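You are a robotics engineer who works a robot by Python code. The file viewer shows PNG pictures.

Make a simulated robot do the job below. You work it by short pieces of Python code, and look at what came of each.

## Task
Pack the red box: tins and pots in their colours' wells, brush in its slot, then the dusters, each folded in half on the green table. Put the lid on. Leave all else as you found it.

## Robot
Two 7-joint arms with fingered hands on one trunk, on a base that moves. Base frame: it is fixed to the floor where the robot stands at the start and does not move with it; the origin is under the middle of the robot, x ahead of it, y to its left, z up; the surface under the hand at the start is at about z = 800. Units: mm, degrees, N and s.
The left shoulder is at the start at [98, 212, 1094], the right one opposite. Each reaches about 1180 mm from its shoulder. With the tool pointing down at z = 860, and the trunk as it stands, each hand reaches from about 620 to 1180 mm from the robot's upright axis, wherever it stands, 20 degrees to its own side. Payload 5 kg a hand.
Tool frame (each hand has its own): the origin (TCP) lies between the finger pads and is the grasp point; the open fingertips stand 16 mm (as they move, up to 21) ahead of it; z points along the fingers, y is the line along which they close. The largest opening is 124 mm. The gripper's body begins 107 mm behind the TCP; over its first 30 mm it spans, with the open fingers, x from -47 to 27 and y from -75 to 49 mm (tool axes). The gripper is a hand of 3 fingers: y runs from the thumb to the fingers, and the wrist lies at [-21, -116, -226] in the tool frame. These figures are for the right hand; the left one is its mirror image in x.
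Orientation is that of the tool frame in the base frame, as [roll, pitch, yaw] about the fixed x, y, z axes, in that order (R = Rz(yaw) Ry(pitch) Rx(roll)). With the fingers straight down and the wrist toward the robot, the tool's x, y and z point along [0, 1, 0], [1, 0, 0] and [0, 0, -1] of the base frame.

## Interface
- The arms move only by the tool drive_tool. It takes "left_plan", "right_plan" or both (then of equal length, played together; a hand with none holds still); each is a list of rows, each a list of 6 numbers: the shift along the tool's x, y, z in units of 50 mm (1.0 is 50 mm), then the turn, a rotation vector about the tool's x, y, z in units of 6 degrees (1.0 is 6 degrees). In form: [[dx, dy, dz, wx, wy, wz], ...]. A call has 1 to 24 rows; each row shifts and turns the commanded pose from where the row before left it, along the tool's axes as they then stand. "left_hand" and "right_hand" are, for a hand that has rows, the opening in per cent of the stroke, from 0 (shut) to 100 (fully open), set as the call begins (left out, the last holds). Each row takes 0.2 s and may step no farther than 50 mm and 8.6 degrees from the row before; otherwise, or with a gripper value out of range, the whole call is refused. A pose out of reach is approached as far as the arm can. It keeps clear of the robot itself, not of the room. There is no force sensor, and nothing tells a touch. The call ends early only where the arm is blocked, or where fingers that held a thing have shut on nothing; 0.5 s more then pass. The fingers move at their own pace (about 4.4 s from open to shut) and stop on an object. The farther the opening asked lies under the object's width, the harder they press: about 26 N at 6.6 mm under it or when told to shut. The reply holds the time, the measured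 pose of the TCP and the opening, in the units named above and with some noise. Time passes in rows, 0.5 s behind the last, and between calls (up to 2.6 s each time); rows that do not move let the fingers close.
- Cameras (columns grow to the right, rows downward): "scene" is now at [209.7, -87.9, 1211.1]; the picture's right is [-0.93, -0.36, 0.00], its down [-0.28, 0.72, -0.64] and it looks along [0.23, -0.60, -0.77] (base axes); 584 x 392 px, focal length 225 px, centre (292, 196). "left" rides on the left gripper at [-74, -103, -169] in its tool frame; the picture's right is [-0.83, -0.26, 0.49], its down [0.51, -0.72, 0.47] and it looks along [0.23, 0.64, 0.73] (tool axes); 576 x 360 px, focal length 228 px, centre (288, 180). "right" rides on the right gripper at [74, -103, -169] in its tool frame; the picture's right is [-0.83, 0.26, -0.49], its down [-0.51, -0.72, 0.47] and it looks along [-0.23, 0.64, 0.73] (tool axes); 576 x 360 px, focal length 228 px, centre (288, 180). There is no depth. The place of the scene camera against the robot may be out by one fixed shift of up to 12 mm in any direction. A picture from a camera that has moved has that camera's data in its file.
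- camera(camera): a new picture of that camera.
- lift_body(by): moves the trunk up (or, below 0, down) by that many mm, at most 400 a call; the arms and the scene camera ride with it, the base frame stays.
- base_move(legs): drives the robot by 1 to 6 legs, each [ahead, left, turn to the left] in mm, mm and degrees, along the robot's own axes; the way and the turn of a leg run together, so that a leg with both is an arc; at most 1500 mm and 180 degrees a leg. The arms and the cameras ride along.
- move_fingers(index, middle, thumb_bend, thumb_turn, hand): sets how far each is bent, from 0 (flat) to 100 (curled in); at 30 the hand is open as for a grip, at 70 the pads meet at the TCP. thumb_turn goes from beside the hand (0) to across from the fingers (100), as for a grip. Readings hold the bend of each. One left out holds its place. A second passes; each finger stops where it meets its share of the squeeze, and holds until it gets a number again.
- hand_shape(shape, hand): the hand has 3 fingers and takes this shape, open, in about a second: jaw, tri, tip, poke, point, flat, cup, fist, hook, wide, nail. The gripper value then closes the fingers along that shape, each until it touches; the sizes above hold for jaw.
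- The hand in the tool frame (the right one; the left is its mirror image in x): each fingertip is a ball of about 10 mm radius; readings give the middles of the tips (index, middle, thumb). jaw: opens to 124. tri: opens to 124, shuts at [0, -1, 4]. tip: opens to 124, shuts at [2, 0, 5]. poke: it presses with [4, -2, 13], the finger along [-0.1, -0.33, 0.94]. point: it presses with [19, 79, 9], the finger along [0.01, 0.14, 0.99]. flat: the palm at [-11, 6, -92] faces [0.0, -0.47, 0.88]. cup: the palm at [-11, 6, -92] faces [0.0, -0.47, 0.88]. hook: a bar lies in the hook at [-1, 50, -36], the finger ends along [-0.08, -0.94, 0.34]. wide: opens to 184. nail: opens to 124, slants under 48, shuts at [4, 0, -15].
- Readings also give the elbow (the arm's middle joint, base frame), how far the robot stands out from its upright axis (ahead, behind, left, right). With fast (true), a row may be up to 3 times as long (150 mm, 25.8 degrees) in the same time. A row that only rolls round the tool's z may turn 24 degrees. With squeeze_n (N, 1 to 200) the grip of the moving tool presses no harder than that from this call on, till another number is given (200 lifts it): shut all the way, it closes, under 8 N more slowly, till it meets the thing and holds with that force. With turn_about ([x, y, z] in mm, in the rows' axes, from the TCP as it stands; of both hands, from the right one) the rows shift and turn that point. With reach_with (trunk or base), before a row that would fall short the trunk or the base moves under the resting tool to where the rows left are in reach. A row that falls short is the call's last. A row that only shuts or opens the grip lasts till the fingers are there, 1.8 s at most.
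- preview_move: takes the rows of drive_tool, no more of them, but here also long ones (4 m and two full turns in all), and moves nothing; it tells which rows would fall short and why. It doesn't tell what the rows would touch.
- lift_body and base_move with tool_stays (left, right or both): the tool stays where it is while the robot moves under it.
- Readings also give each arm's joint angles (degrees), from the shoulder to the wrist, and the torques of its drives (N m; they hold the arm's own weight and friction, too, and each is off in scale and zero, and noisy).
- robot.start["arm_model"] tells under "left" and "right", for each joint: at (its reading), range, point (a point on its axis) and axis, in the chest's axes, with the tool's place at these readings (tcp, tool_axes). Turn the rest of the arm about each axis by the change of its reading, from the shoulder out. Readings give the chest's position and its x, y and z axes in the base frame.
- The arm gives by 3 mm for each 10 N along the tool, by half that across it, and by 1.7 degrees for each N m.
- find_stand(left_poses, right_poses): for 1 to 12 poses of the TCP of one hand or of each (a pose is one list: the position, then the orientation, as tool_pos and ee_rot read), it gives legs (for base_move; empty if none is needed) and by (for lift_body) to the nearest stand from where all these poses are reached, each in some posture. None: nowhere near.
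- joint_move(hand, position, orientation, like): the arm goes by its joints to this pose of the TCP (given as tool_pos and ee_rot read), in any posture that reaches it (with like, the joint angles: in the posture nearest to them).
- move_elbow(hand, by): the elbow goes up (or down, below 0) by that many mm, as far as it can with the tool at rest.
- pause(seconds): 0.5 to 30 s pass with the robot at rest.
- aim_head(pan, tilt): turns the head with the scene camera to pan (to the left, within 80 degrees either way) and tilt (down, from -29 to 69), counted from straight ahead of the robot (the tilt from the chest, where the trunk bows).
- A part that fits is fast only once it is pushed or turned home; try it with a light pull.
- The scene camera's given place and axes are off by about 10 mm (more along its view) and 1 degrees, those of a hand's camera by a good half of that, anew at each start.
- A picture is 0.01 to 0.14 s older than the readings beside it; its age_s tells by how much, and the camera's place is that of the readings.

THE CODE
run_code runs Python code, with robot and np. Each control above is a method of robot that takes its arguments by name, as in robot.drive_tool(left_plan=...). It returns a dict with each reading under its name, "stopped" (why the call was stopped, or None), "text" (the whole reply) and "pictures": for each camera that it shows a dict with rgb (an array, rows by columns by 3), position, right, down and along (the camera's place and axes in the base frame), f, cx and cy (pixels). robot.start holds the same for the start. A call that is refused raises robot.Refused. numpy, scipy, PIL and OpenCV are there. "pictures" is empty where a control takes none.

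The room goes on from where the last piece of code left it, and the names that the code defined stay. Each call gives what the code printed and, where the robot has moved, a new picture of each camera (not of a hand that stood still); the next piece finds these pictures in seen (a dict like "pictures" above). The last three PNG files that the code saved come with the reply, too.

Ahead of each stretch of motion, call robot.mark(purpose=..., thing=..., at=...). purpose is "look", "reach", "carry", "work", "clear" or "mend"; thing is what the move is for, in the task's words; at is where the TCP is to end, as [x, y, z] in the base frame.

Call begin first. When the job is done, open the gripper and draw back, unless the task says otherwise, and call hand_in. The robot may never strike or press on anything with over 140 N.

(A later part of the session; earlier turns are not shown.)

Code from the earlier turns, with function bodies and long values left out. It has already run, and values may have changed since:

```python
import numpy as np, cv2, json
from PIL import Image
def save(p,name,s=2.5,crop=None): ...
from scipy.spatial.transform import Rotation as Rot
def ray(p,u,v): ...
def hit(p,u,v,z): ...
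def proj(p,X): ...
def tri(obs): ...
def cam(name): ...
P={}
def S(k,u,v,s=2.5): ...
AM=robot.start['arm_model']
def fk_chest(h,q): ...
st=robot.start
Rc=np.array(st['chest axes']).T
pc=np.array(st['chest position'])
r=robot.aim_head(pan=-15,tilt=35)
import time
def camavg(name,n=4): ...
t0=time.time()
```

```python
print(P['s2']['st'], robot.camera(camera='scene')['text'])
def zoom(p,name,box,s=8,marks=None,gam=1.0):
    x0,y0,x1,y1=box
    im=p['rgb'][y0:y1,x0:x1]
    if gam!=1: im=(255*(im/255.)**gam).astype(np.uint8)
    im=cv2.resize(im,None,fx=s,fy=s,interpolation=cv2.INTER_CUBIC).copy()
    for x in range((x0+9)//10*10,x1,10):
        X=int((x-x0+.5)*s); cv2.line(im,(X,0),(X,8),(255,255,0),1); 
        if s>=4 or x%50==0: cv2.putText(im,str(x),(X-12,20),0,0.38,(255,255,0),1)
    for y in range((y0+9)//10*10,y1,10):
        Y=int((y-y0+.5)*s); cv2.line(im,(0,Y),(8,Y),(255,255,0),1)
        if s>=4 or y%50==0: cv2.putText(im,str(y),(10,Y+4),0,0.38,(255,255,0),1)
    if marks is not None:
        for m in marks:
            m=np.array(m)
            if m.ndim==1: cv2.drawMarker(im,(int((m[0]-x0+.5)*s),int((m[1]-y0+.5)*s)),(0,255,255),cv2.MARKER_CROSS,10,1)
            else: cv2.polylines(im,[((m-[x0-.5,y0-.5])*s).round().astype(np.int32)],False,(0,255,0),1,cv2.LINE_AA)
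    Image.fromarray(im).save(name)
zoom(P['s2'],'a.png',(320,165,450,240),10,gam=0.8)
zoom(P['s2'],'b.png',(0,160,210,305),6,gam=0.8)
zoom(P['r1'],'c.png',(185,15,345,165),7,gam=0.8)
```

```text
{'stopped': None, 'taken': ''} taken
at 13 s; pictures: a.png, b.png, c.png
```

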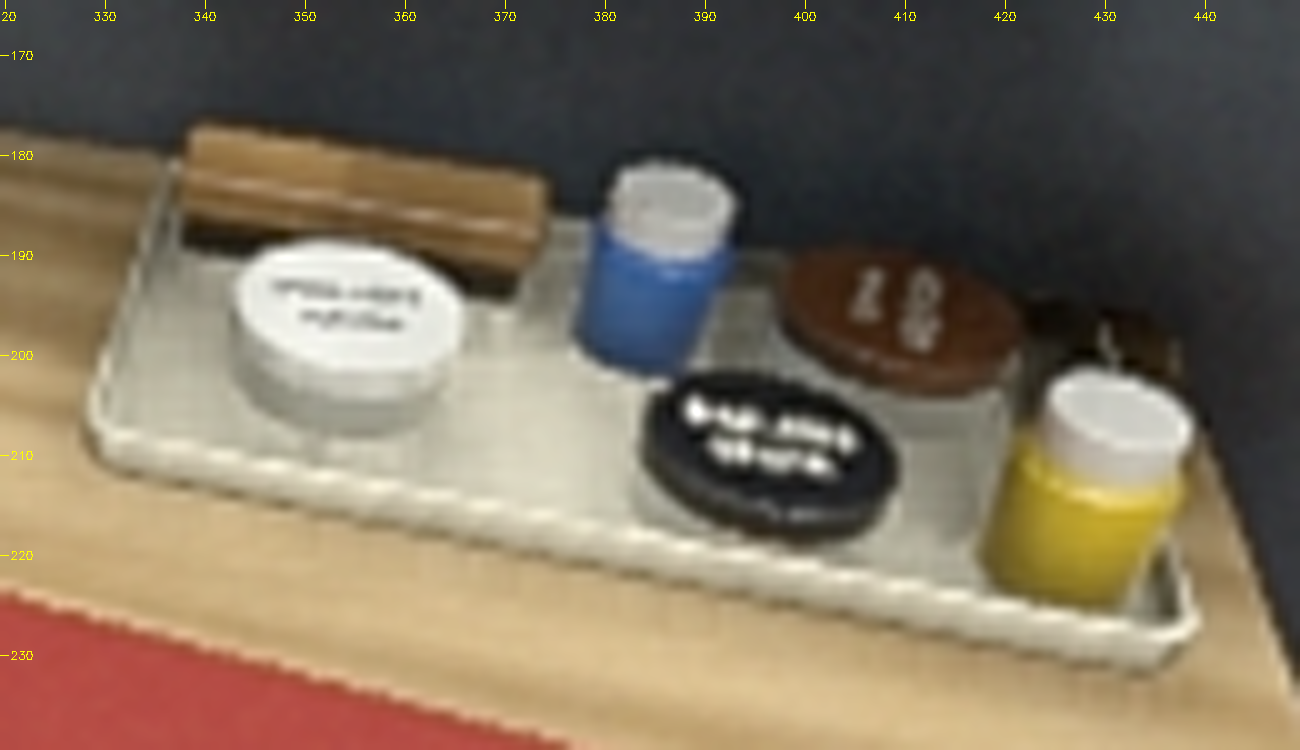

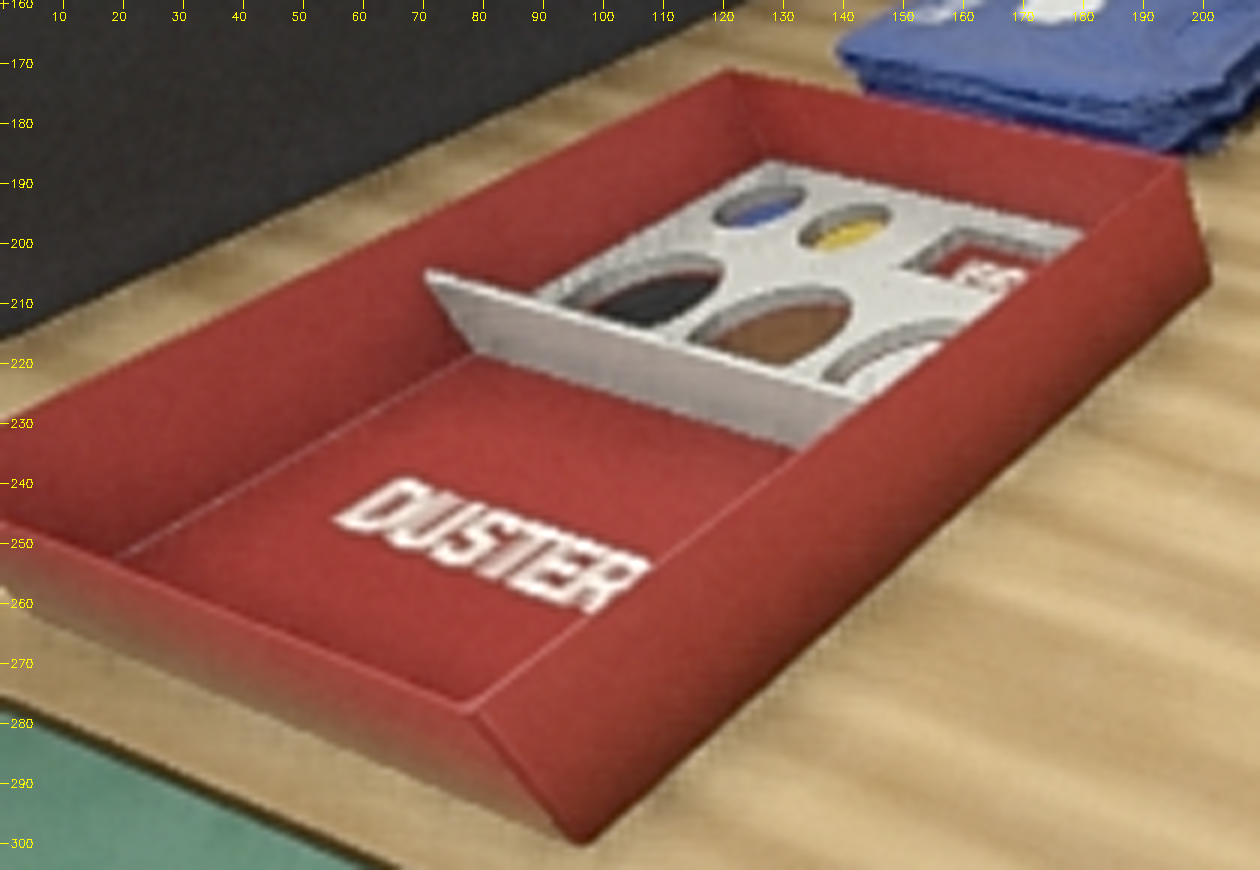

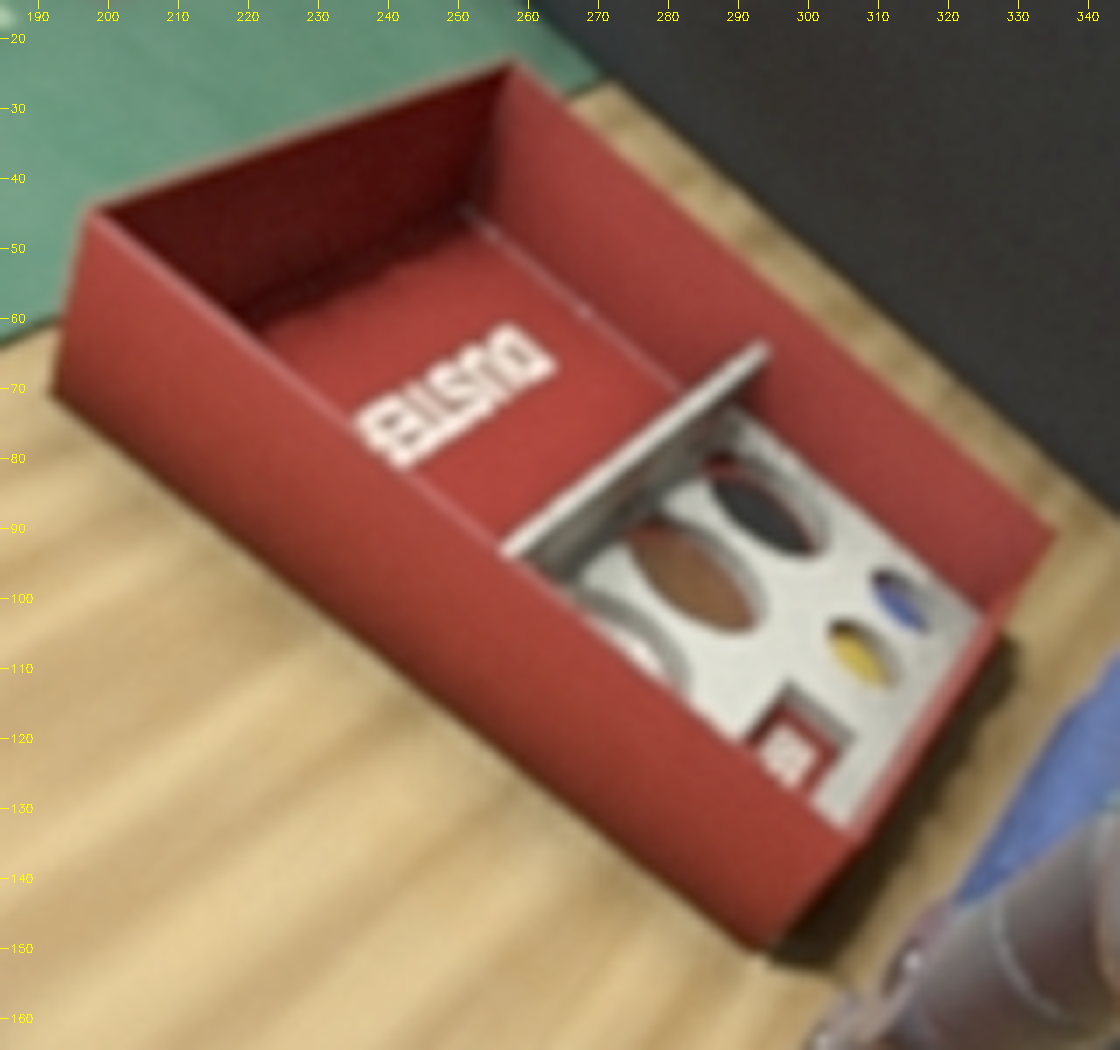

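```python
zoom(P['s2'],'a.png',(200,130,440,392),4,gam=0.8)
zoom(P['r1'],'b.png',(0,110,360,360),4,gam=0.8)
zoom(P['l1'],'c.png',(170,30,576,360),3,gam=0.7)
```

```text
at 13 s; pictures: a.png, b.png, c.png
```

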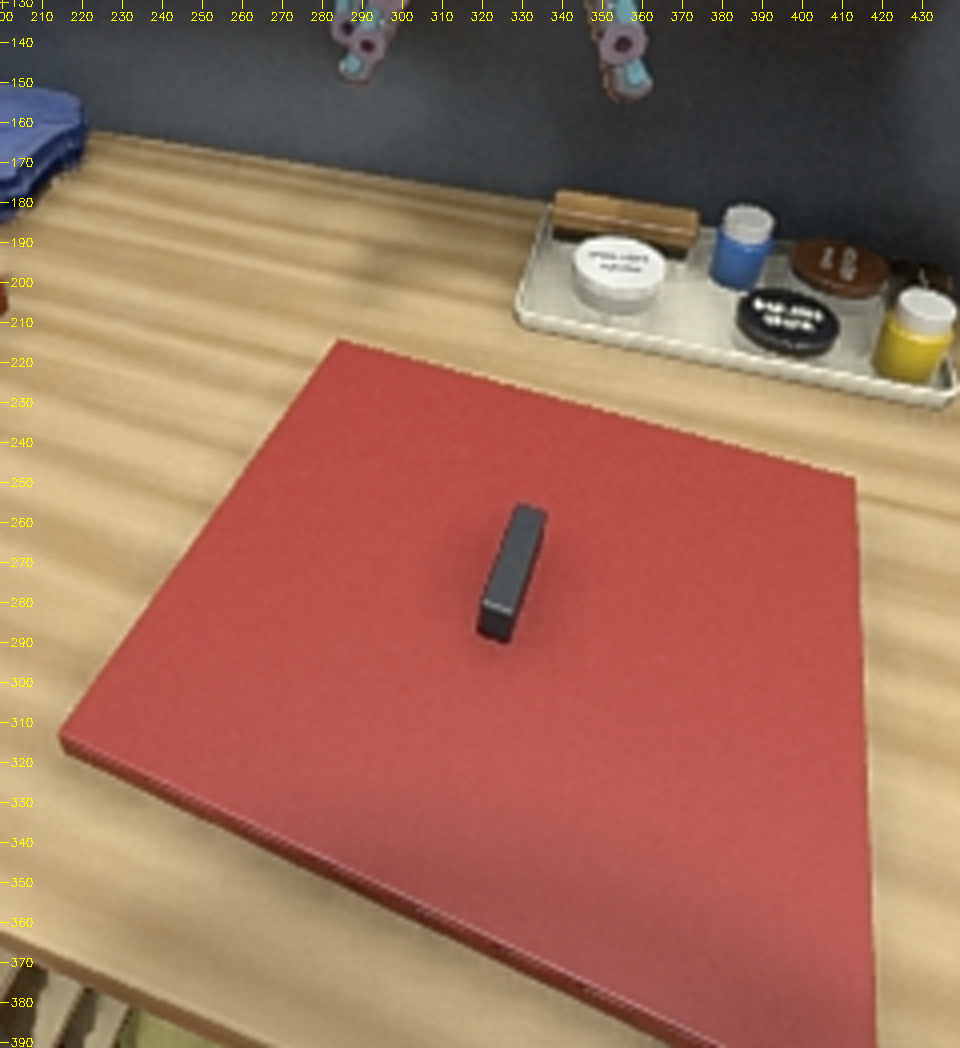

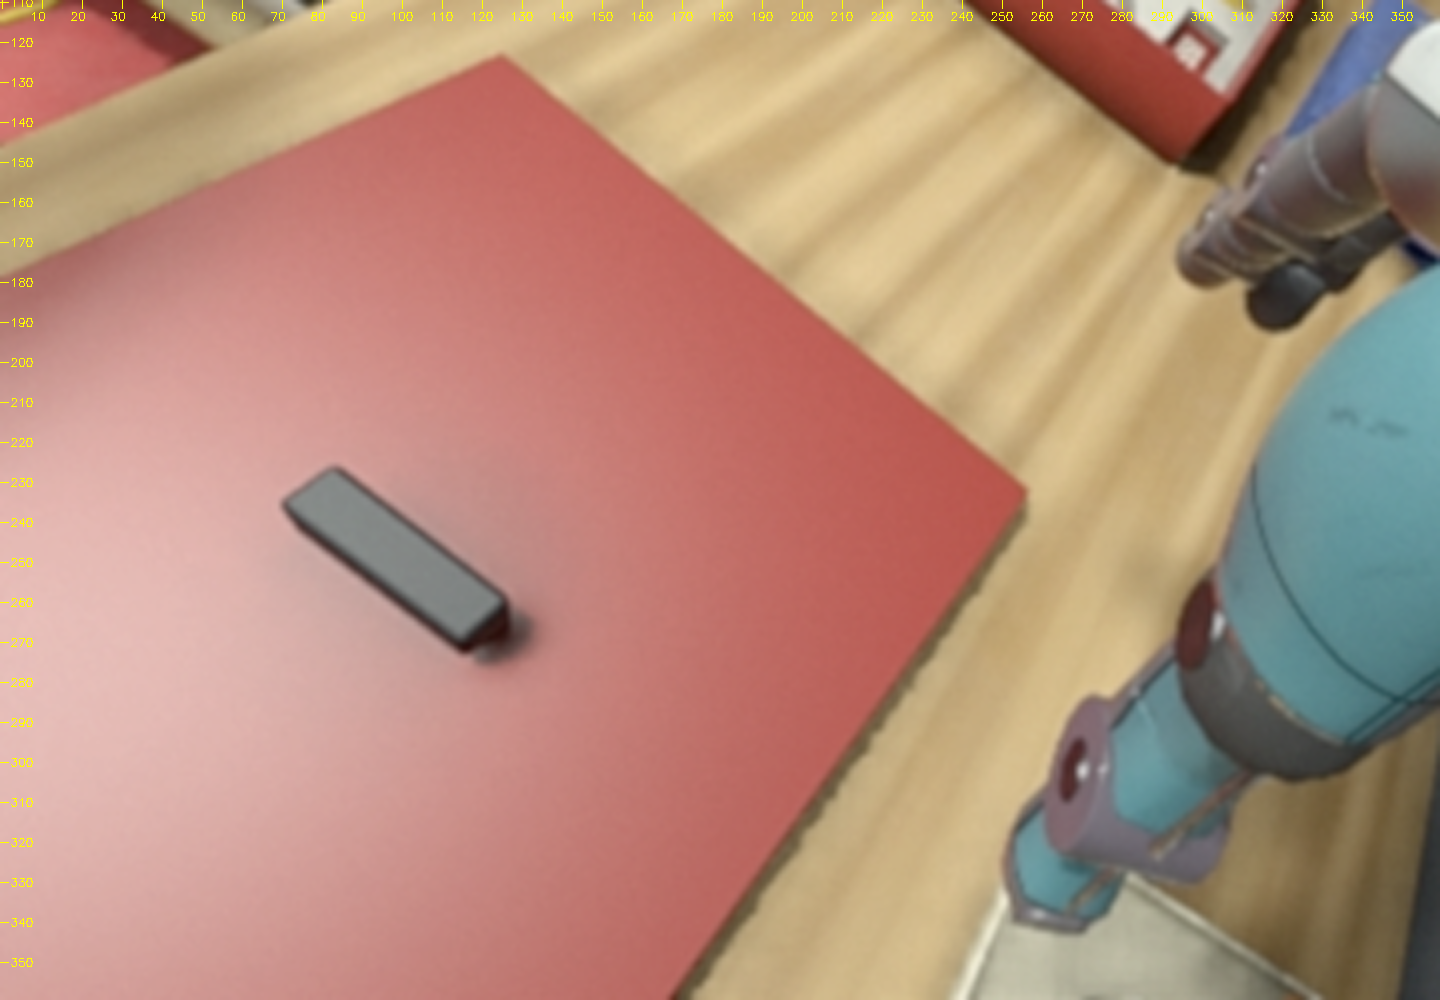

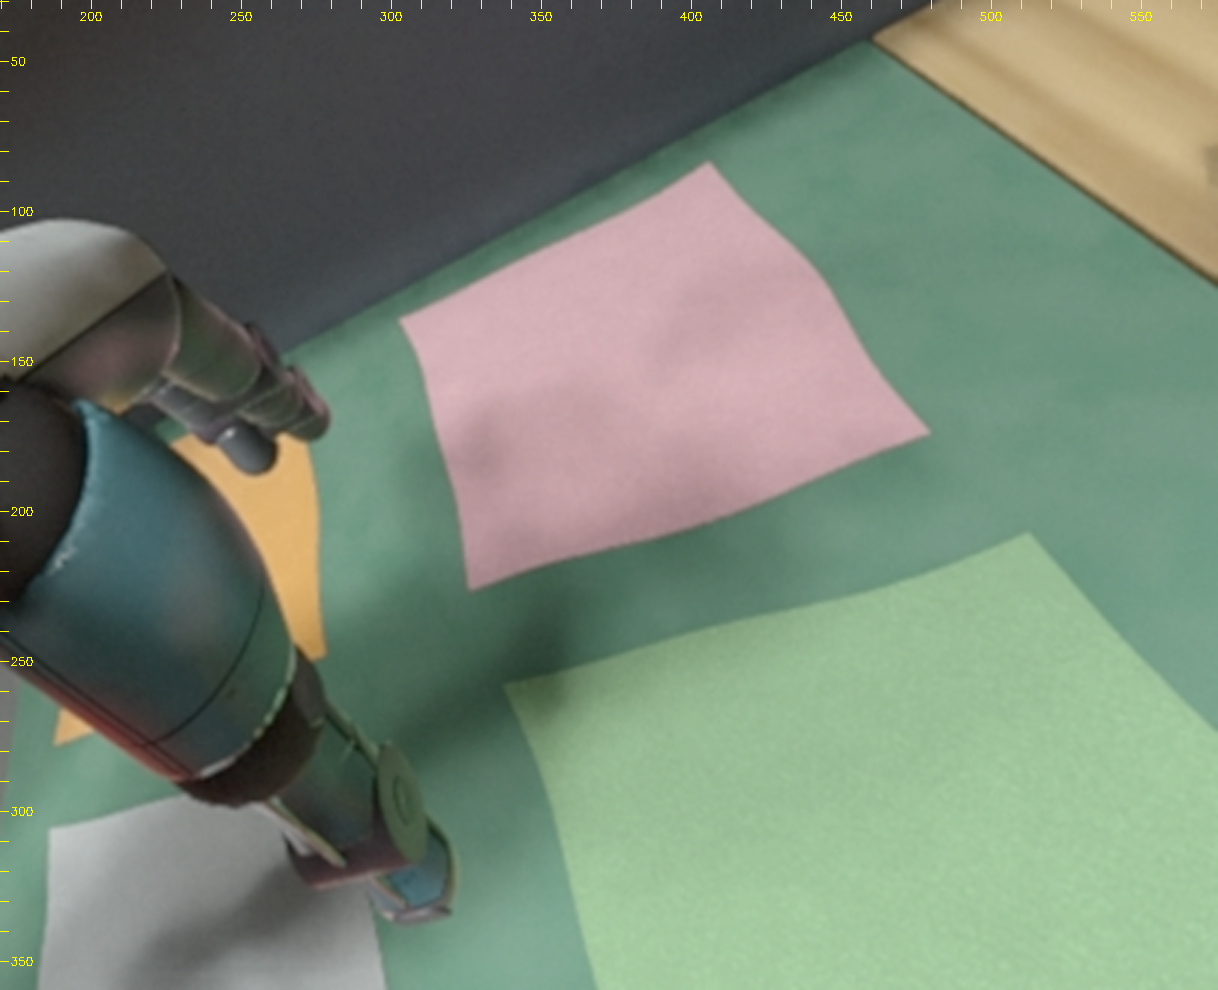

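```python
from scipy.optimize import least_squares
for k in P: P[k]['name']={'s':'scene','r':'right','l':'left'}[k[0]]
OBS=[]  # (view, point, u, v, sigma)
def addz(view,org,s,d,sig=0.6):
    for k,(X,Y) in d.items(): OBS.append((view,k,X/s-.5+org[0],Y/s-.5+org[1],sig))
addz('s2',(0,160),6,dict(T_FF=(728,69),T_NF=(1183,161),T_NN=(470,712),B_NN=(583,846),B_NF=(1212,283),DIV=(426,269),INS=(768,160),wblue=(759,206),wyel=(845,226),SL1=(955,228),SL2=(901,268),FLC=(117,558)))
addz('r1',(185,15),7,dict(T_NN=(86,211),T_FN=(513,59),T_FF=(1058,535),T_NF=(860,843),B_NN=(50,392),B_NF=(757,952),DIV=(765,345),INS=(985,618),SL2=(790,682),SL1=(856,735),FLC=(464,208),wblue=(905,602),wyel=(866,653),WT=(611,80)))
addz('s0',(150,50),7,dict(T_FN=(48,402),T_FF=(583,137),T_NF=(1073,268),T_NN=(606,628),B_NN=(636,790),B_NF=(1068,422),DIV=(364,303),INS=(603,251),wblue=(608,291),wyel=(697,318),SL1=(808,335),SL2=(765,362)))
addz('s2',(200,130),4,dict(L1=(60,733),L2=(338,339),L3=(856,479),H1=(481,601),H2=(519,503),H3=(547,509),H4=(513,608)))
addz('r1',(0,110),4,dict(L1=(502,54),L2=(1028,490),H1=(335,465),H2=(508,598),H3=(465,650),H4=(281,504)))
addz('l1',(170,30),3,dict(pFR=(709,161),pFL=(399,319),pNL=(470,590),pNR=(932,432),gFR=(1030,532),gFL=(503,684),oNR=(327,657),oNL=(53,746),yFL=(49,829),WT=(872,38)))
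addz('s0',(0,0),2.5,dict(gNR=(546,540),gNL=(258,816),gFR=(368,434),gFL=(80,624),pNR=(328,414),pFR=(203,340),pNL=(37,590),GT=(663,462),WT=(291,286)),0.8)
addz('s1',(0,0),2.5,dict(gNR=(1138,783),gNL=(788,715),gFR=(1053,543),gFL=(814,511),pNR=(1034,504),pFR=(997,395),pNL=(812,477),GT=(1368,864),WT=(1083,392),T_FN=(1200,437),B_NN=(1325,728),oNR=(721,470),oNL=(531,446),oFL=(601,361),oFR=(752,375),yFL=(510,476),yFR=(714,503),yNL=(372,648),yNR=(650,700),GTNL=(290,675),GTFL=(573,350),DIV=(1357,472)),0.8)
addz('r0',(0,0),2.5,dict(gNR=(287,96),gFR=(480,58),pNR=(512,47),pFR=(619,26),GT=(381,208),T_NN=(500,128),T_FN=(658,75),T_FF=(850,247),L1=(307,326),L2=(633,617)),0.8)
addz('l0',(0,0),2.5,dict(gFR=(1353,514),gFL=(880,634),pNR=(1263,425),pFR=(1064,191),pNL=(851,552),pFL=(790,324),WT=(1214,86),oFR=(699,375),oNR=(725,604),yFL=(489,743)),0.8)
addz('s2',(0,0),2.5,dict(GT=(307,833)),0.8)
PLANE={k:0 for k in ['GT','WT','GTNL','GTFL','B_NN','B_NF']}
PLANE.update({a+b:1.5 for a in 'pgoy' for b in('NR','NL','FR','FL')})
SAMEZ=[['T_NN','T_FN','T_FF','T_NF'],['L1','L2','L3'],['H1','H2','H3','H4'],['INS','wblue','wyel','SL1','SL2']]
def Rof(e): return Rot.from_euler('xyz',e,degrees=True).as_matrix()
KNOWN=[] # (view, X base as told, u,v,sigma)
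def tipw(st,h,i): return np.array(st[h+'_tool_pos'])+Rof(st[h+'_ee_rot'])@np.array(st[h+'_fingertips'][i])
st=r
TIPS=[('r1',tipw(st,'right',0),1207/4-.5,258/4-.5+110,0.7),('r1',tipw(st,'right',1),1277/4-.5,299/4-.5+110,0.7),('r1',tipw(st,'right',2),1058/4-.5,872/4-.5+110,2.5),
('l1',tipw(st,'left',0),307/3-.5+170,418/3-.5+30,0.8),('l1',tipw(st,'left',1),254/3-.5+170,452/3-.5+30,0.7),('l1',tipw(st,'left',2),415/3-.5+170,878/3-.5+30,2.5)]
KNOWN=[('s2',tipw(st,'right',0),357/4-.5+200,65/4-.5+130,2),('s2',tipw(st,'right',2),630/4-.5+200,80/4-.5+130,2),('s1',tipw(robot.start,'left',2),837/2.5-.5,365/2.5-.5,2.5)]
CAL={n:np.zeros(6) for n in('scene','right','left')}; VE={}
def corr(p,c=None,v=None):
    if c is None: c=CAL[p['name']]
    R=np.array([p['right'],p['down'],p['along']]).T
    U,_,Vt=np.linalg.svd(R);R=U@Vt
    pos=np.array(p['position'])+R@c[:3]; R=R@Rot.from_rotvec(np.radians(c[3:6])).as_matrix()
    if v is not None: pos=pos+v[:3]; R=Rot.from_rotvec(np.radians(v[3:])).as_matrix()@R
    q=dict(p); q.update(position=pos,right=R[:,0],down=R[:,1],along=R[:,2]); return q
PT={}
def BA(verbose=True):
    global ZT
    views=sorted({o[0] for o in OBS}); names=sorted({o[1] for o in OBS})
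    for n in names:
        if n not in PT:
            ob=[(corr(P[o[0]]),o[2],o[3]) for o in OBS if o[1]==n]
            PT[n]=tri(ob)[0] if len(ob)>1 else hit(*ob[0],805)
    cn=['scene','right','left']
    x0=np.concatenate([CAL[c] for c in cn]+[VE.get(v,np.zeros(6)) for v in views]+[PT[n] for n in names]+[[800.]])
    def un(x):
        c={k:x[6*i:6*i+6] for i,k in enumerate(cn)}; ve={k:x[18+6*i:24+6*i] for i,k in enumerate(views)}
        o=18+6*len(views); pt={k:x[o+3*i:o+3*i+3] for i,k in enumerate(names)}; return c,ve,pt,x[-1]
    def f(x):
        c,ve,pt,zt=un(x); C={v:corr(P[v],c[P[v]['name']],ve[v]) for v in views}; res=[]
        for v,n,u,w,s in OBS: res+=list((proj(C[v],pt[n])-[u,w])/s)
        for v,X,u,w,s in KNOWN: res+=list((proj(C[v],X)-[u,w])/s)
        for v,X,u,w,s in TIPS: res+=list((proj(corr(P[v],c[P[v]['name']]),X)-[u,w])/s)
        for k,d in PLANE.items():
            if k in pt: res.append((pt[k][2]-zt-d)/1.0)
        for g in SAMEZ:
            g=[k for k in g if k in pt]
            for k in g[1:]: res.append((pt[k][2]-pt[g[0]][2])/0.5)
        res+=list(c['scene']/[8,8,12,.8,.8,.8])
        for k in cn[1:]: res+=list(c[k]/[4,4,6,.5,.5,.5])
        for v in views: res+=list(ve[v]/([1,1,1,.1,.1,.1] if v[0]=='s' else [2,2,2,.25,.25,.25]))
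        res.append((zt-800)/10)
        return np.array(res)
    s=least_squares(f,x0,loss='soft_l1',x_scale='jac')
    c,ve,pt,ZT=un(s.x); CAL.update(c);VE.update(ve);PT.update(pt)
    if verbose:
        print('cost',s.cost,'zt',ZT); print({k:np.round(v,2).tolist() for k,v in c.items()})
        for v in views: print(v,np.round(ve[v],2).tolist())
        rr=s.fun
        for i,o in enumerate(OBS):
            e=rr[2*i:2*i+2]*o[4]
            if np.linalg.norm(e)>1.3: print('big',o[:2],e)
        print('known/tips',rr[2*len(OBS):2*(len(OBS)+len(KNOWN)+len(TIPS))])
BA()
for k,v in PT.items(): print(k,v)
def C(k): return corr(P[k],None,VE.get(k))
```

```text
cost 22.320043186156788 zt 800.2106127588743
{'scene': [2.04, 9.86, 4.5, 0.54, 0.02, -0.21], 'right': [0.22, -2.08, 6.62, 0.41, 0.07, 0.04], 'left': [1.96, 0.06, 9.06, -0.14, 0.14, 0.13]}
l0 [-0.14, -0.23, -0.42, -0.05, 0.0, 0.04]
l1 [0.06, -0.23, 0.08, 0.05, 0.02, -0.03]
r0 [0.52, -0.54, 0.7, -0.08, 0.0, -0.09]
r1 [-0.55, 0.6, -0.05, 0.07, -0.12, 0.07]
s0 [0.09, -0.13, 0.19, -0.01, -0.04, 0.01]
s1 [-0.1, 0.17, -0.25, 0.01, 0.01, -0.05]
s2 [-0.24, 0.01, -0.06, 0.0, 0.06, 0.02]
known/tips [ 0.9  0.3  0.3 -0.5  0.1  0.6 -0.4 -0.4  0.   0.7  1.  -0.7  0.5 -0.3
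 -0.1  0.4 -0.8 -0.3]
B_NF [ 441.1 -784.   800.3]
B_NN [ 500.2 -462.3  800.8]
DIV [ 760.4 -676.4  850.6]
FLC [ 750.3 -527.7  824.7]
GT [ 406.9 -416.3  799.5]
GTFL [1157.2  262.7  800.2]
GTNL [543.6 365.1 800.2]
H1 [  65.7 -542.5  845.9]
H2 [  48.8 -607.4  845.9]
H3 [  31.9 -605.9  845.8]
H4 [  50.1 -539.2  846.1]
INS [ 732.6 -836.9  815. ]
L1 [ 252.5 -465.6  816.9]
L2 [ 174.7 -764.   816.9]
L3 [-154.6 -680.6  816.9]
SL1 [ 584.5 -790.6  814.9]
SL2 [ 590.4 -754.6  815. ]
T_FF [ 730.  -836.3  873.8]
T_FN [ 791.4 -515.5  873.8]
T_NF [ 439.7 -785.5  873.8]
T_NN [ 498.5 -462.1  873.8]
WT [1022.5 -527.   799.9]
gFL [750.9 -92.7 801.6]
gFR [ 700.8 -339.8  801.7]
gNL [507.9 -46.7 801.7]
gNR [ 458.2 -294.   801.6]
oFL [1114.3  207.9  801.7]
oFR [1069.3  -37.2  801.6]
oNL [873.6 255.9 801.9]
oNR [822.3   8.6 801.7]
pFL [1058.5 -145.4  801.7]
pFR [1009.5 -394.2  801.9]
pNL [812.  -99.2 801.9]
pNR [ 761.4 -346.4  802. ]
wblue [ 703.1 -794.   815. ]
wyel [ 644.2 -783.6  815. ]
yFL [813.6 262.1 801.5]
yFR [763.4  16.9 801.7]
yNL [569.2 308.8 801.7]
yNR [520.9  62.3 801.7]
at 13 s; pictures: none, as the robot has not moved
```

```python
TH=np.radians(-10.45)
RT=np.array([[np.cos(TH),-np.sin(TH),0],[np.sin(TH),np.cos(TH),0],[0,0,1]])
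def T2B(x): return RT@np.array(x,float)
def B2T(x): return RT.T@np.array(x,float)
for k in ['T_NN','T_FN','T_FF','T_NF','DIV','INS','SL1','SL2','wblue','wyel','L1','L2','L3','H1','H2','H3','H4','GT','WT','GTNL','GTFL']+[a+b for a in 'gpyo' for b in('NR','NL','FR','FL')]: print(k,B2T(PT[k]))
def projN(p,X):
    d=np.array(X,float)-p['position']; z=d@p['along']
    return np.stack([p['cx']+p['f']*(d@p['right'])/z,p['cy']+p['f']*(d@p['down'])/z],-1)
def ortho(p,z,xr,yr,s=3,name=None,gam=0.8,grid=20,marks=None):
    # table frame; image right = +x', up = +y'
    xs=xr[0]+(np.arange(int((xr[1]-xr[0])*s))+.5)/s; ys=yr[1]-(np.arange(int((yr[1]-yr[0])*s))+.5)/s
    X,Y=np.meshgrid(xs,ys); W=np.stack([X,Y,np.full_like(X,z)],-1)@RT.T
    uv=projN(p,W).astype(np.float32)
    uv[((W-p['position'])@p['along'])<1]=-10
    im=cv2.remap(p['rgb'],uv[...,0],uv[...,1],cv2.INTER_CUBIC)
    raw=im.copy()
    im=(255*(im/255.)**gam).astype(np.uint8)
    for x in range(int(np.ceil(xr[0]/grid)*grid),int(xr[1]),grid):
        Xp=int((x-xr[0])*s); cv2.line(im,(Xp,0),(Xp,8),(255,255,0),1); cv2.putText(im,str(x),(Xp-14,20),0,0.38,(255,255,0),1)
        for y in range(int(np.ceil(yr[0]/grid)*grid),int(yr[1]),grid): cv2.circle(im,(Xp,int((yr[1]-y)*s)),1,(0,255,255),-1)
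    for y in range(int(np.ceil(yr[0]/grid)*grid),int(yr[1]),grid):
        Yp=int((yr[1]-y)*s); cv2.line(im,(0,Yp),(8,Yp),(255,255,0),1); cv2.putText(im,str(y),(10,Yp+4),0,0.38,(255,255,0),1)
    if marks is not None:
        for m in marks:
            m=np.array(m)[:,:2]; cv2.polylines(im,[np.stack([(m[:,0]-xr[0])*s,(yr[1]-m[:,1])*s],-1).round().astype(np.int32)],False,(0,255,0),1,cv2.LINE_AA)
    if name: Image.fromarray(im).save(name)
    return im
a=ortho(C('s2'),815,(560,890),(-710,-500),3); b=ortho(C('r1'),815,(560,890),(-710,-500),3)
Image.fromarray(np.vstack([a,b])).save('a.png')
ortho(C('s2'),826,(-200,240),(-1050,-750),3,'b.png');
```

```text
T_NN [ 574.1 -364.   873.8]
T_FN [ 871.8 -363.4  873.8]
T_FF [ 869.6 -690.   873.8]
T_NF [ 574.9 -692.7  873.8]
DIV [ 870.4 -527.2  850.6]
INS [ 872.2 -690.1  815. ]
SL1 [ 718.2 -671.5  814.9]
SL2 [ 717.5 -635.   815. ]
wblue [ 835.5 -653.3  815. ]
wyel [ 775.7 -653.8  815. ]
L1 [ 332.7 -412.1  816.9]
L2 [ 310.4 -719.7  816.9]
L3 [ -28.6 -697.4  816.9]
H1 [ 163.  -521.6  845.9]
H2 [ 158.2 -588.4  845.9]
H3 [ 141.3 -590.1  845.8]
H4 [ 147.1 -521.2  846.1]
GT [ 475.7 -335.6  799.5]
WT [1101.2 -332.8  799.9]
GTNL [468.4 457.6 800.2]
GTFL [1090.4  468.2  800.2]
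gNR [ 503.9 -206.   801.6]
gNL [507.9  46.2 801.7]
gFR [ 750.8 -207.   801.7]
gFL [755.2  45.1 801.6]
pNR [ 811.7 -202.6  802. ]
pNL [816.5  49.7 801.9]
pFR [1064.3 -204.6  801.9]
pFL [1067.3   49.   801.7]
yNR [501.  155.7 801.7]
yNL [503.8 406.9 801.7]
yFR [747.7 155.1 801.7]
yFL [752.6 405.3 801.5]
oNR [807.1 157.6 801.7]
oNL [812.7 410.1 801.9]
oFR [1058.3  157.3  801.6]
oFL [1058.1  406.6  801.7]
at 13 s; pictures: a.png, b.png
```

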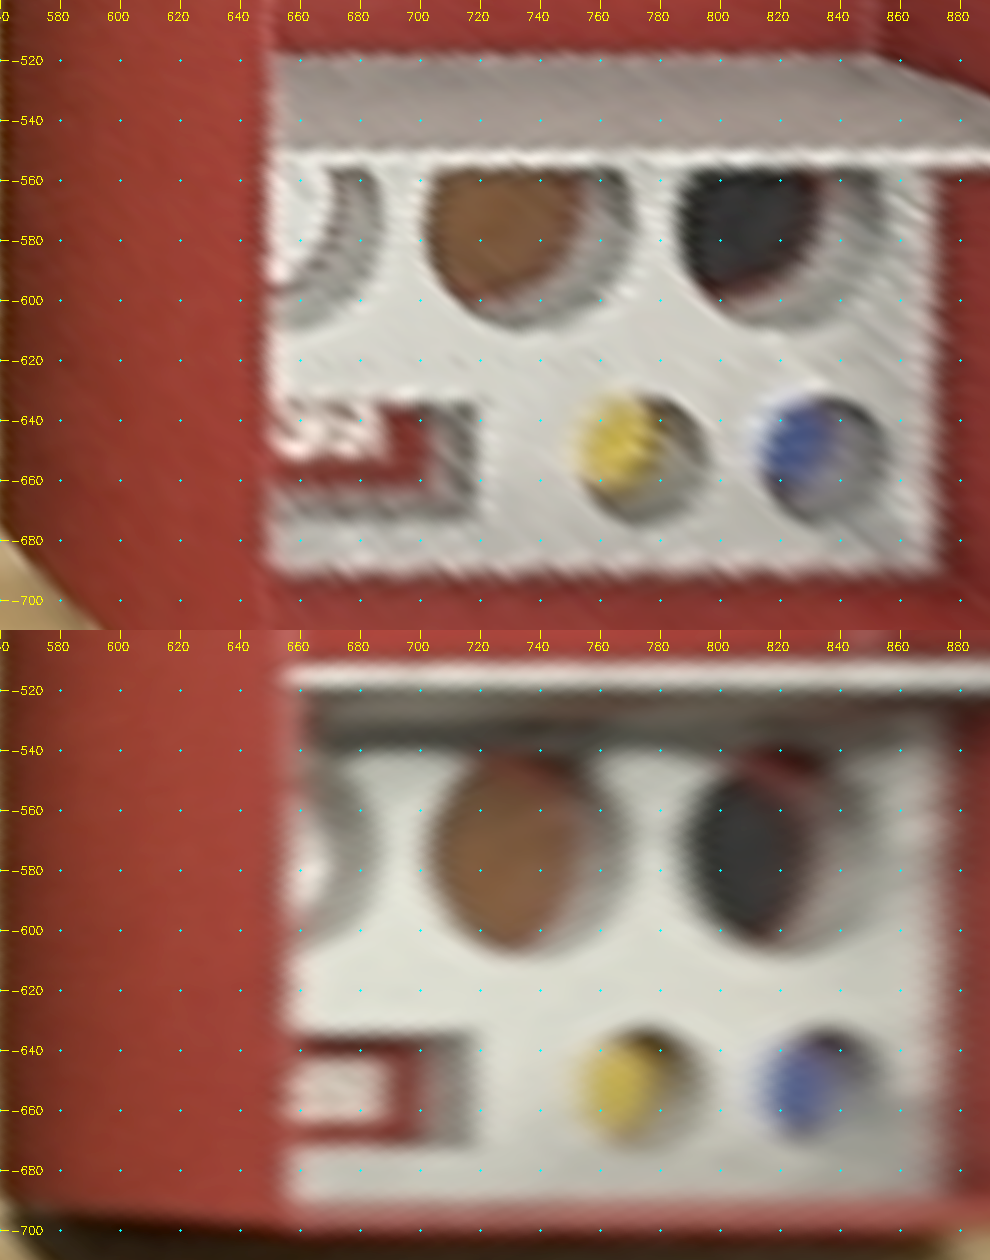

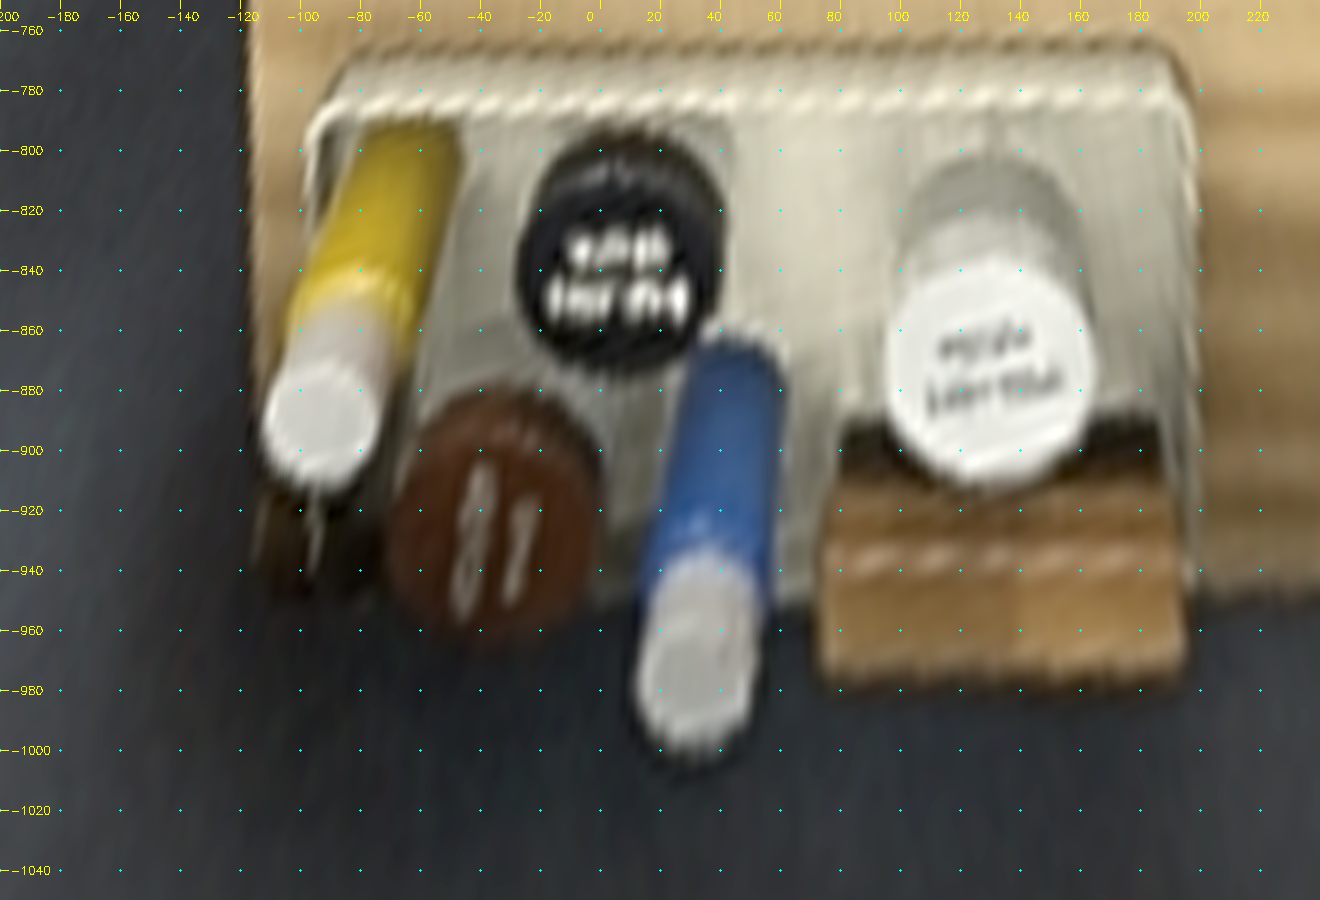

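```python
def planeview(p,O,ex,ey,xr,yr,s=4,name=None,grid=20,gam=0.7):
    xs=xr[0]+(np.arange(int((xr[1]-xr[0])*s))+.5)/s; ys=yr[0]+(np.arange(int((yr[1]-yr[0])*s))+.5)/s
    X,Y=np.meshgrid(xs,ys); W=np.array(O)+X[...,None]*ex+Y[...,None]*ey
    uv=projN(p,W).astype(np.float32)
    im=cv2.remap(p['rgb'],uv[...,0],uv[...,1],cv2.INTER_CUBIC); im=(255*(im/255.)**gam).astype(np.uint8)
    for x in range(int(np.ceil(xr[0]/grid)*grid),int(xr[1]),grid):
        Xp=int((x-xr[0])*s); cv2.putText(im,str(x),(Xp-14,14),0,0.38,(255,255,0),1)
        for y in range(int(np.ceil(yr[0]/grid)*grid),int(yr[1]),grid): cv2.circle(im,(Xp,int((y-yr[0])*s)),1,(0,255,255),-1)
    for y in range(int(np.ceil(yr[0]/grid)*grid),int(yr[1]),grid): cv2.putText(im,str(y),(2,int((y-yr[0])*s)+4),0,0.38,(255,255,0),1)
    if name: Image.fromarray(im).save(name)
    return im
Rr=Rof(r['right_ee_rot'])
a=planeview(C('s2'),np.array(r['right_tool_pos'])+Rr[:,0]*8,Rr[:,1],Rr[:,2],(-160,120),(-240,30),3.5)
Rl=Rof(robot.start['left_ee_rot'])
b=planeview(C('s1'),np.array(robot.start['left_tool_pos'])-Rl[:,1]*70,Rl[:,0],Rl[:,2],(-110,60),(-240,30),3.5)
Image.fromarray(np.hstack([a,b])).save('a.png')
def circ(c,rad,z,n=48):
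    t=np.linspace(0,2*np.pi,n); return np.stack([c[0]+rad*np.cos(t),c[1]+rad*np.sin(t),np.full(n,z)],-1)
def pT(p,X): return projN(p,np.array(X,float)@RT.T)
def boxl(c,L,W,z,a=0):
    ca,sa=np.cos(np.radians(a)),np.sin(np.radians(a))
    return np.array([[c[0]+ca*i*L/2-sa*j*W/2,c[1]+sa*i*L/2+ca*j*W/2,z] for i,j in[(1,1),(1,-1),(-1,-1),(-1,1),(1,1)]])
p=C('s2'); print(B2T(p['position']))
def hT(p,u,v,z): return B2T(hit(p,u,v,z))
Z=lambda X,Y:(X/10-.5+320,Y/10-.5+165)
for z in (826,829,832): print(z,'white',hT(p,*Z(350,305),z),'black',hT(p,*Z(772,437),z),'brown',hT(p,*Z(902,311),z))
for z in (855,860,865): print(z,'blue',hT(p,*Z(673,198),z),'yel',hT(p,*Z(1120,410),z))
print('bottom near edges',hT(p,*Z(342,437),803),hT(p,*Z(645,379),803),hT(p,*Z(865,443),803))
print('brush',[hT(p,*Z(*q),803) for q in[(180,250),(513,302)]],[hT(p,*Z(*q),841) for q in[(192,123),(549,172),(183,170),(545,218)]])
```

```text
[ 129.5 -249.8 1227.7]
826 white [ 129.7 -873.1  826. ] black [   5.7 -843.5  826. ] brown [ -36.1 -926.9  826. ]
829 white [ 129.7 -868.4  829. ] black [   6.6 -839.1  829. ] brown [ -34.8 -921.8  829. ]
832 white [ 129.7 -863.8  832. ] black [   7.5 -834.6  832. ] brown [ -33.6 -916.8  832. ]
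855 blue [  39.1 -923.   855. ] yel [ -77.  -845.1  855. ]
860 blue [  40.4 -914.   860. ] yel [ -74.2 -837.2  860. ]
865 blue [  41.6 -905.   865. ] yel [ -71.5 -829.2  865. ]
bottom near edges [ 124.5 -834.1  803. ] [  35.9 -896.8  803. ] [ -28.5 -883.6  803. ]
brush [array([ 189.2, -924.1,  803. ]), array([  78. , -928.6,  803. ])] [array([ 193.1, -946.1,  841. ]), array([  74.9, -952.3,  841. ]), array([ 190.9, -913.4,  841. ]), array([  75.1, -921.6,  841. ])]
at 13 s; pictures: a.png
```

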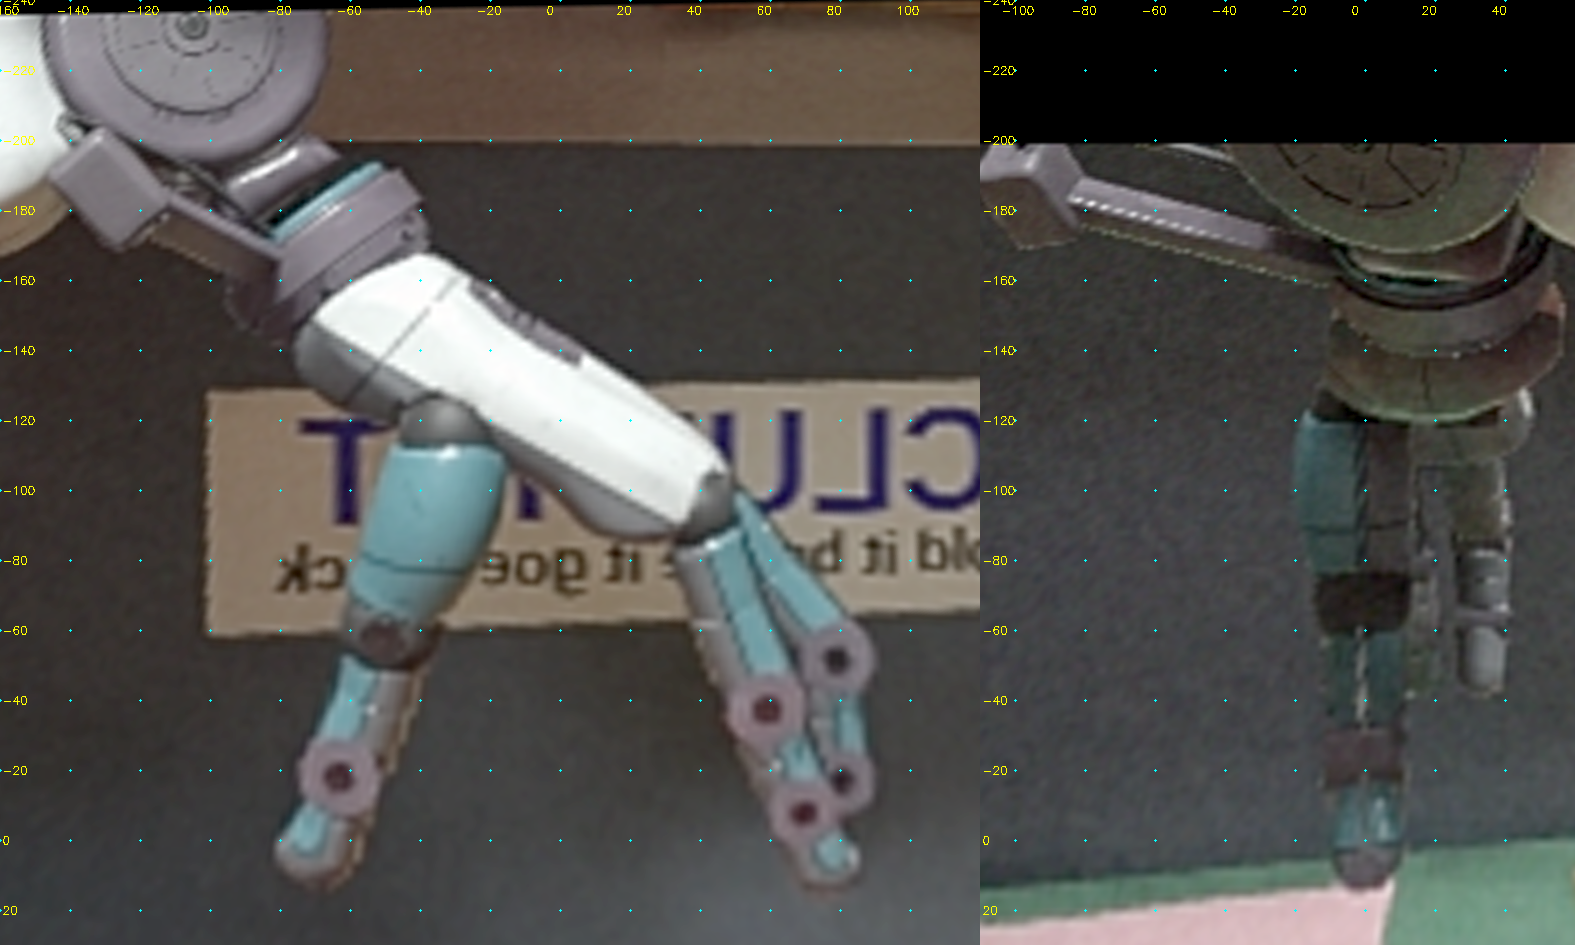

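```python
def Sc(k,u,v,s=2.5): return (C(k),(u+.5)/s-.5,(v+.5)/s-.5)
X,e=tri([Sc('s0',907,34),Sc('s2',636,277)]);print('sign',B2T(X),e)
X,e=tri([Sc('r0',1337,237),Sc('s2',452,127)]);print('bracket bottom',B2T(X),e)
def hitplane(p,u,v,ax,val):
    o=B2T(p['position']);d=B2T(ray(p,u,v)); return o+d*(val-o[ax])/d[ax]
for q in [(452,127),(430,25),(636,277),(948,303),(1230,850)]: print(q,hitplane(*Sc('s2',*q),1,-1020))
print('floor/wall',B2T(hit(*Sc('s2',1300,915),0)),B2T(hit(*Sc('s2',1459,965),0)))
print('table back',B2T(hit(*Sc('s2',700,427),800)),B2T(hit(*Sc('s2',362,378),800)),'table right end',B2T(hit(*Sc('s2',1255,970),800)))
print('corner line',hitplane(*Sc('s2',300,200),1,-1020), hitplane(*Sc('s2',245,30),1,-1020))
print('left bracket',hitplane(*Sc('s1',1237,48),0,1120),hitplane(*Sc('l0',78,205),0,1120))
print('fridge',hitplane(*Sc('s1',380,570),2,800),hitplane(*Sc('s1',480,220),0,1120),hitplane(*Sc('s1',535,420),0,1120), hitplane(*Sc('s1',128,640),2,300))

STATE=dict(r)
def upd(r):
    global STATE
    STATE={k:v for k,v in r.items() if k not in('pictures',)}
    return r
def cur(h): return np.array(STATE[h+'_tool_pos'],float),Rof(STATE[h+'_ee_rot'])
def RD(phi,tx=0,ty=0):
    # tool down, tool y at angle phi in the table frame; then tilts about tool x and y
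    a=np.radians(phi)+TH; y=np.array([np.cos(a),np.sin(a),0]); z=np.array([0,0,-1.]); R=np.stack([np.cross(y,z),y,z],1)
    return R@Rot.from_rotvec([np.radians(tx),0,0]).as_matrix()@Rot.from_rotvec([0,np.radians(ty),0]).as_matrix()
def eul(R): return Rot.from_matrix(R).as_euler('xyz',degrees=True)
def show(h=None):
    for hh in ([h] if h else ['left','right']):
        p,R=cur(hh); y=B2T(R[:,1])
        print(hh,'T',B2T(p),'phi %.1f'%np.degrees(np.arctan2(y[1],y[0])),'z',np.round(B2T(R[:,2]),3).tolist(),'w',STATE[hh+'_grip_width'],'q',STATE[hh+'_joint angles'],'elbowT',B2T(STATE[hh+'_elbow']))
    print('t',STATE['t'],'stopped',STATE.get('stopped'),'chest',STATE['chest position'])
def torows(p0,R0,poses):
    rows=[];p,R=np.array(p0,float),R0
    for q,Q in poses:
        rows.append([float(v) for v in np.concatenate([R.T@(q-p)/50,np.degrees(Rot.from_matrix(R.T@Q).as_rotvec())/6])]); p,R=q,Q
    return rows
from scipy.spatial.transform import Slerp
def path(p0,R0,wps,v=45,w=8.0,blend=40,n=None,ease=True):
    # wps: list of (pos base, R); corners rounded; returns row poses with eased speed
    ps=[np.array(p0,float)]+[np.array(a,float) for a,b in wps]; Rs=Rot.from_matrix([R0]+[b for a,b in wps])
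    seg=[max(np.linalg.norm(ps[i+1]-ps[i]),np.degrees((Rs[i].inv()*Rs[i+1]).magnitude())*v/w,1e-3) for i in range(len(ps)-1)]
    s=np.concatenate([[0],np.cumsum(seg)]); L=s[-1]; N=600; u=np.linspace(0,L,N)
    Pp=np.stack([np.interp(u,s,np.array(ps)[:,k]) for k in range(3)],1); Q=Slerp(s,Rs)(np.clip(u,0,L)).as_quat()
    for i in range(1,N):
        if Q[i]@Q[i-1]<0: Q[i]*=-1
    A=np.hstack([Pp,Q]); k=int(min(blend/L*N,N//2-1))
    if k>0 and len(wps)>1:
        E=np.vstack([2*A[0]-A[k:0:-1],A,2*A[-1]-A[-2:-k-2:-1]]); ker=np.hanning(2*k+1);ker/=ker.sum()
        A=np.stack([np.convolve(E[:,j],ker,'valid') for j in range(7)],1)
    Rq=Rot.from_quat(A[:,3:]); d=np.maximum(np.linalg.norm(np.diff(A[:,:3],axis=0),axis=1),np.degrees((Rq[:-1].inv()*Rq[1:]).magnitude())*v/w)+1e-9
    c=np.concatenate([[0],np.cumsum(d)]); Lc=c[-1]
    def prof(n):
        if not ease or n<3: return np.ones(n)
        x=np.ones(n); x[0]=x[-1]=0.45
        if n>5: x[1]=x[-2]=0.85
        return x
    if n is None:
        n=1
        while Lc/prof(n).sum()>v: n+=1
    x=np.cumsum(prof(n)); x=x/x[-1]*Lc; sl=Slerp(c,Rq)
    out=[(np.array([np.interp(t,c,A[:,k]) for k in range(3)]),sl(min(t,Lc)).as_matrix()) for t in x]
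    out[-1]=(ps[-1],Rs[-1].as_matrix()); return out
CMD={}
def start(h):
    p,R=cur(h)
    if h in CMD and np.linalg.norm(CMD[h][0]-p)<12: return CMD[h]
    return p,R
def prev(**plans):
    kw={h+'_plan':torows(*start(h),ps)[:24] for h,ps in plans.items()}
    r=robot.preview_move(**kw); print(r['text']); return r
def run(left=None,right=None,**kw):
    pl={h:list(ps) for h,ps in(('left',left),('right',right)) if ps is not None}
    n=max(len(v) for v in pl.values())
    for h in pl: pl[h]+= [pl[h][-1]]*(n-len(pl[h]))
    rows={h:torows(*start(h),pl[h]) for h in pl}
    for i in range(0,n,24):
        r=upd(robot.drive_tool(**{h+'_plan':rows[h][i:i+24] for h in pl},**kw))
        if r['stopped']:
            print('STOPPED',r['stopped']); [CMD.pop(h,None) for h in pl]; return r
        for h in pl: CMD[h]=pl[h][min(i+23,n-1)]
    return r
def PTH(h,wps,**kw): return path(*start(h),[(T2B(a),b) for a,b in wps],**kw)
def mark(purpose,thing,atT): robot.mark(purpose=purpose,thing=thing,at=[round(float(v),1) for v in T2B(atT)])
show()
```

```text
sign [ 523.2 -995.2 1022.4] [0.3, 0.2]
bracket bottom [ 774.5 -984.2 1199.6] [0.2, 0.1]
(452, 127) [  805.9 -1020.   1197.9]
(430, 25) [  803.3 -1020.   1309.3]
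(636, 277) [  536.5 -1020.   1016.3]
(948, 303) [  100.1 -1020.   1020.9]
(1230, 850) [ -610.5 -1020.     69.3]
floor/wall [-736.4 -978.1    0. ] [-964.4 -978.5    0. ]
table back [ 431.5 -993.3  800. ] [1099.9 -965.9  800. ] table right end [-133.4 -460.9  800. ]
corner line [ 1155.4 -1020.   1089.9] [ 1134.8 -1020.   1311.7]
left bracket [1120.  -341.1 1202.3] [1120.   486.7 1200.5]
fridge [587.2 460.3 800. ] [1120.   595.9  988.3] [1120.   589.5  628.9] [ 708.8 1311.2  300. ]
left T [ 725.4   28.3 1029.5] phi 8.4 z [0.001, -0.007, -1.0] w 123.8 q [133.9, 115.5, -69.2, 136.4, 69.9, -106.0, 75.8] elbowT [ 504.6  428.6 1081.8]
right T [ 212.3 -710.8 1042.1] phi 8.7 z [-0.001, 0.003, -1.0] w 123.8 q [-49.2, 120.2, 105.0, 104.5, 109.5, -72.9, -18.7] elbowT [-303.9 -640.8 1126.9]
t 12.8 stopped None chest [32.1, -74.9, 1105.2]
at 13 s; pictures: none, as the robot has not moved
```

```python
mark('look','room beside the wooden table',[212,-711,1042])
r=upd(robot.aim_head(pan=-58,tilt=30))
P['s3']=camavg('scene',2); save(P['s3'],'a.png',2)
print(B2T(P['s3']['position']))
```

```text
[  50.1 -250.2 1248.2]
at 14 s; pictures: scene, a.png
```

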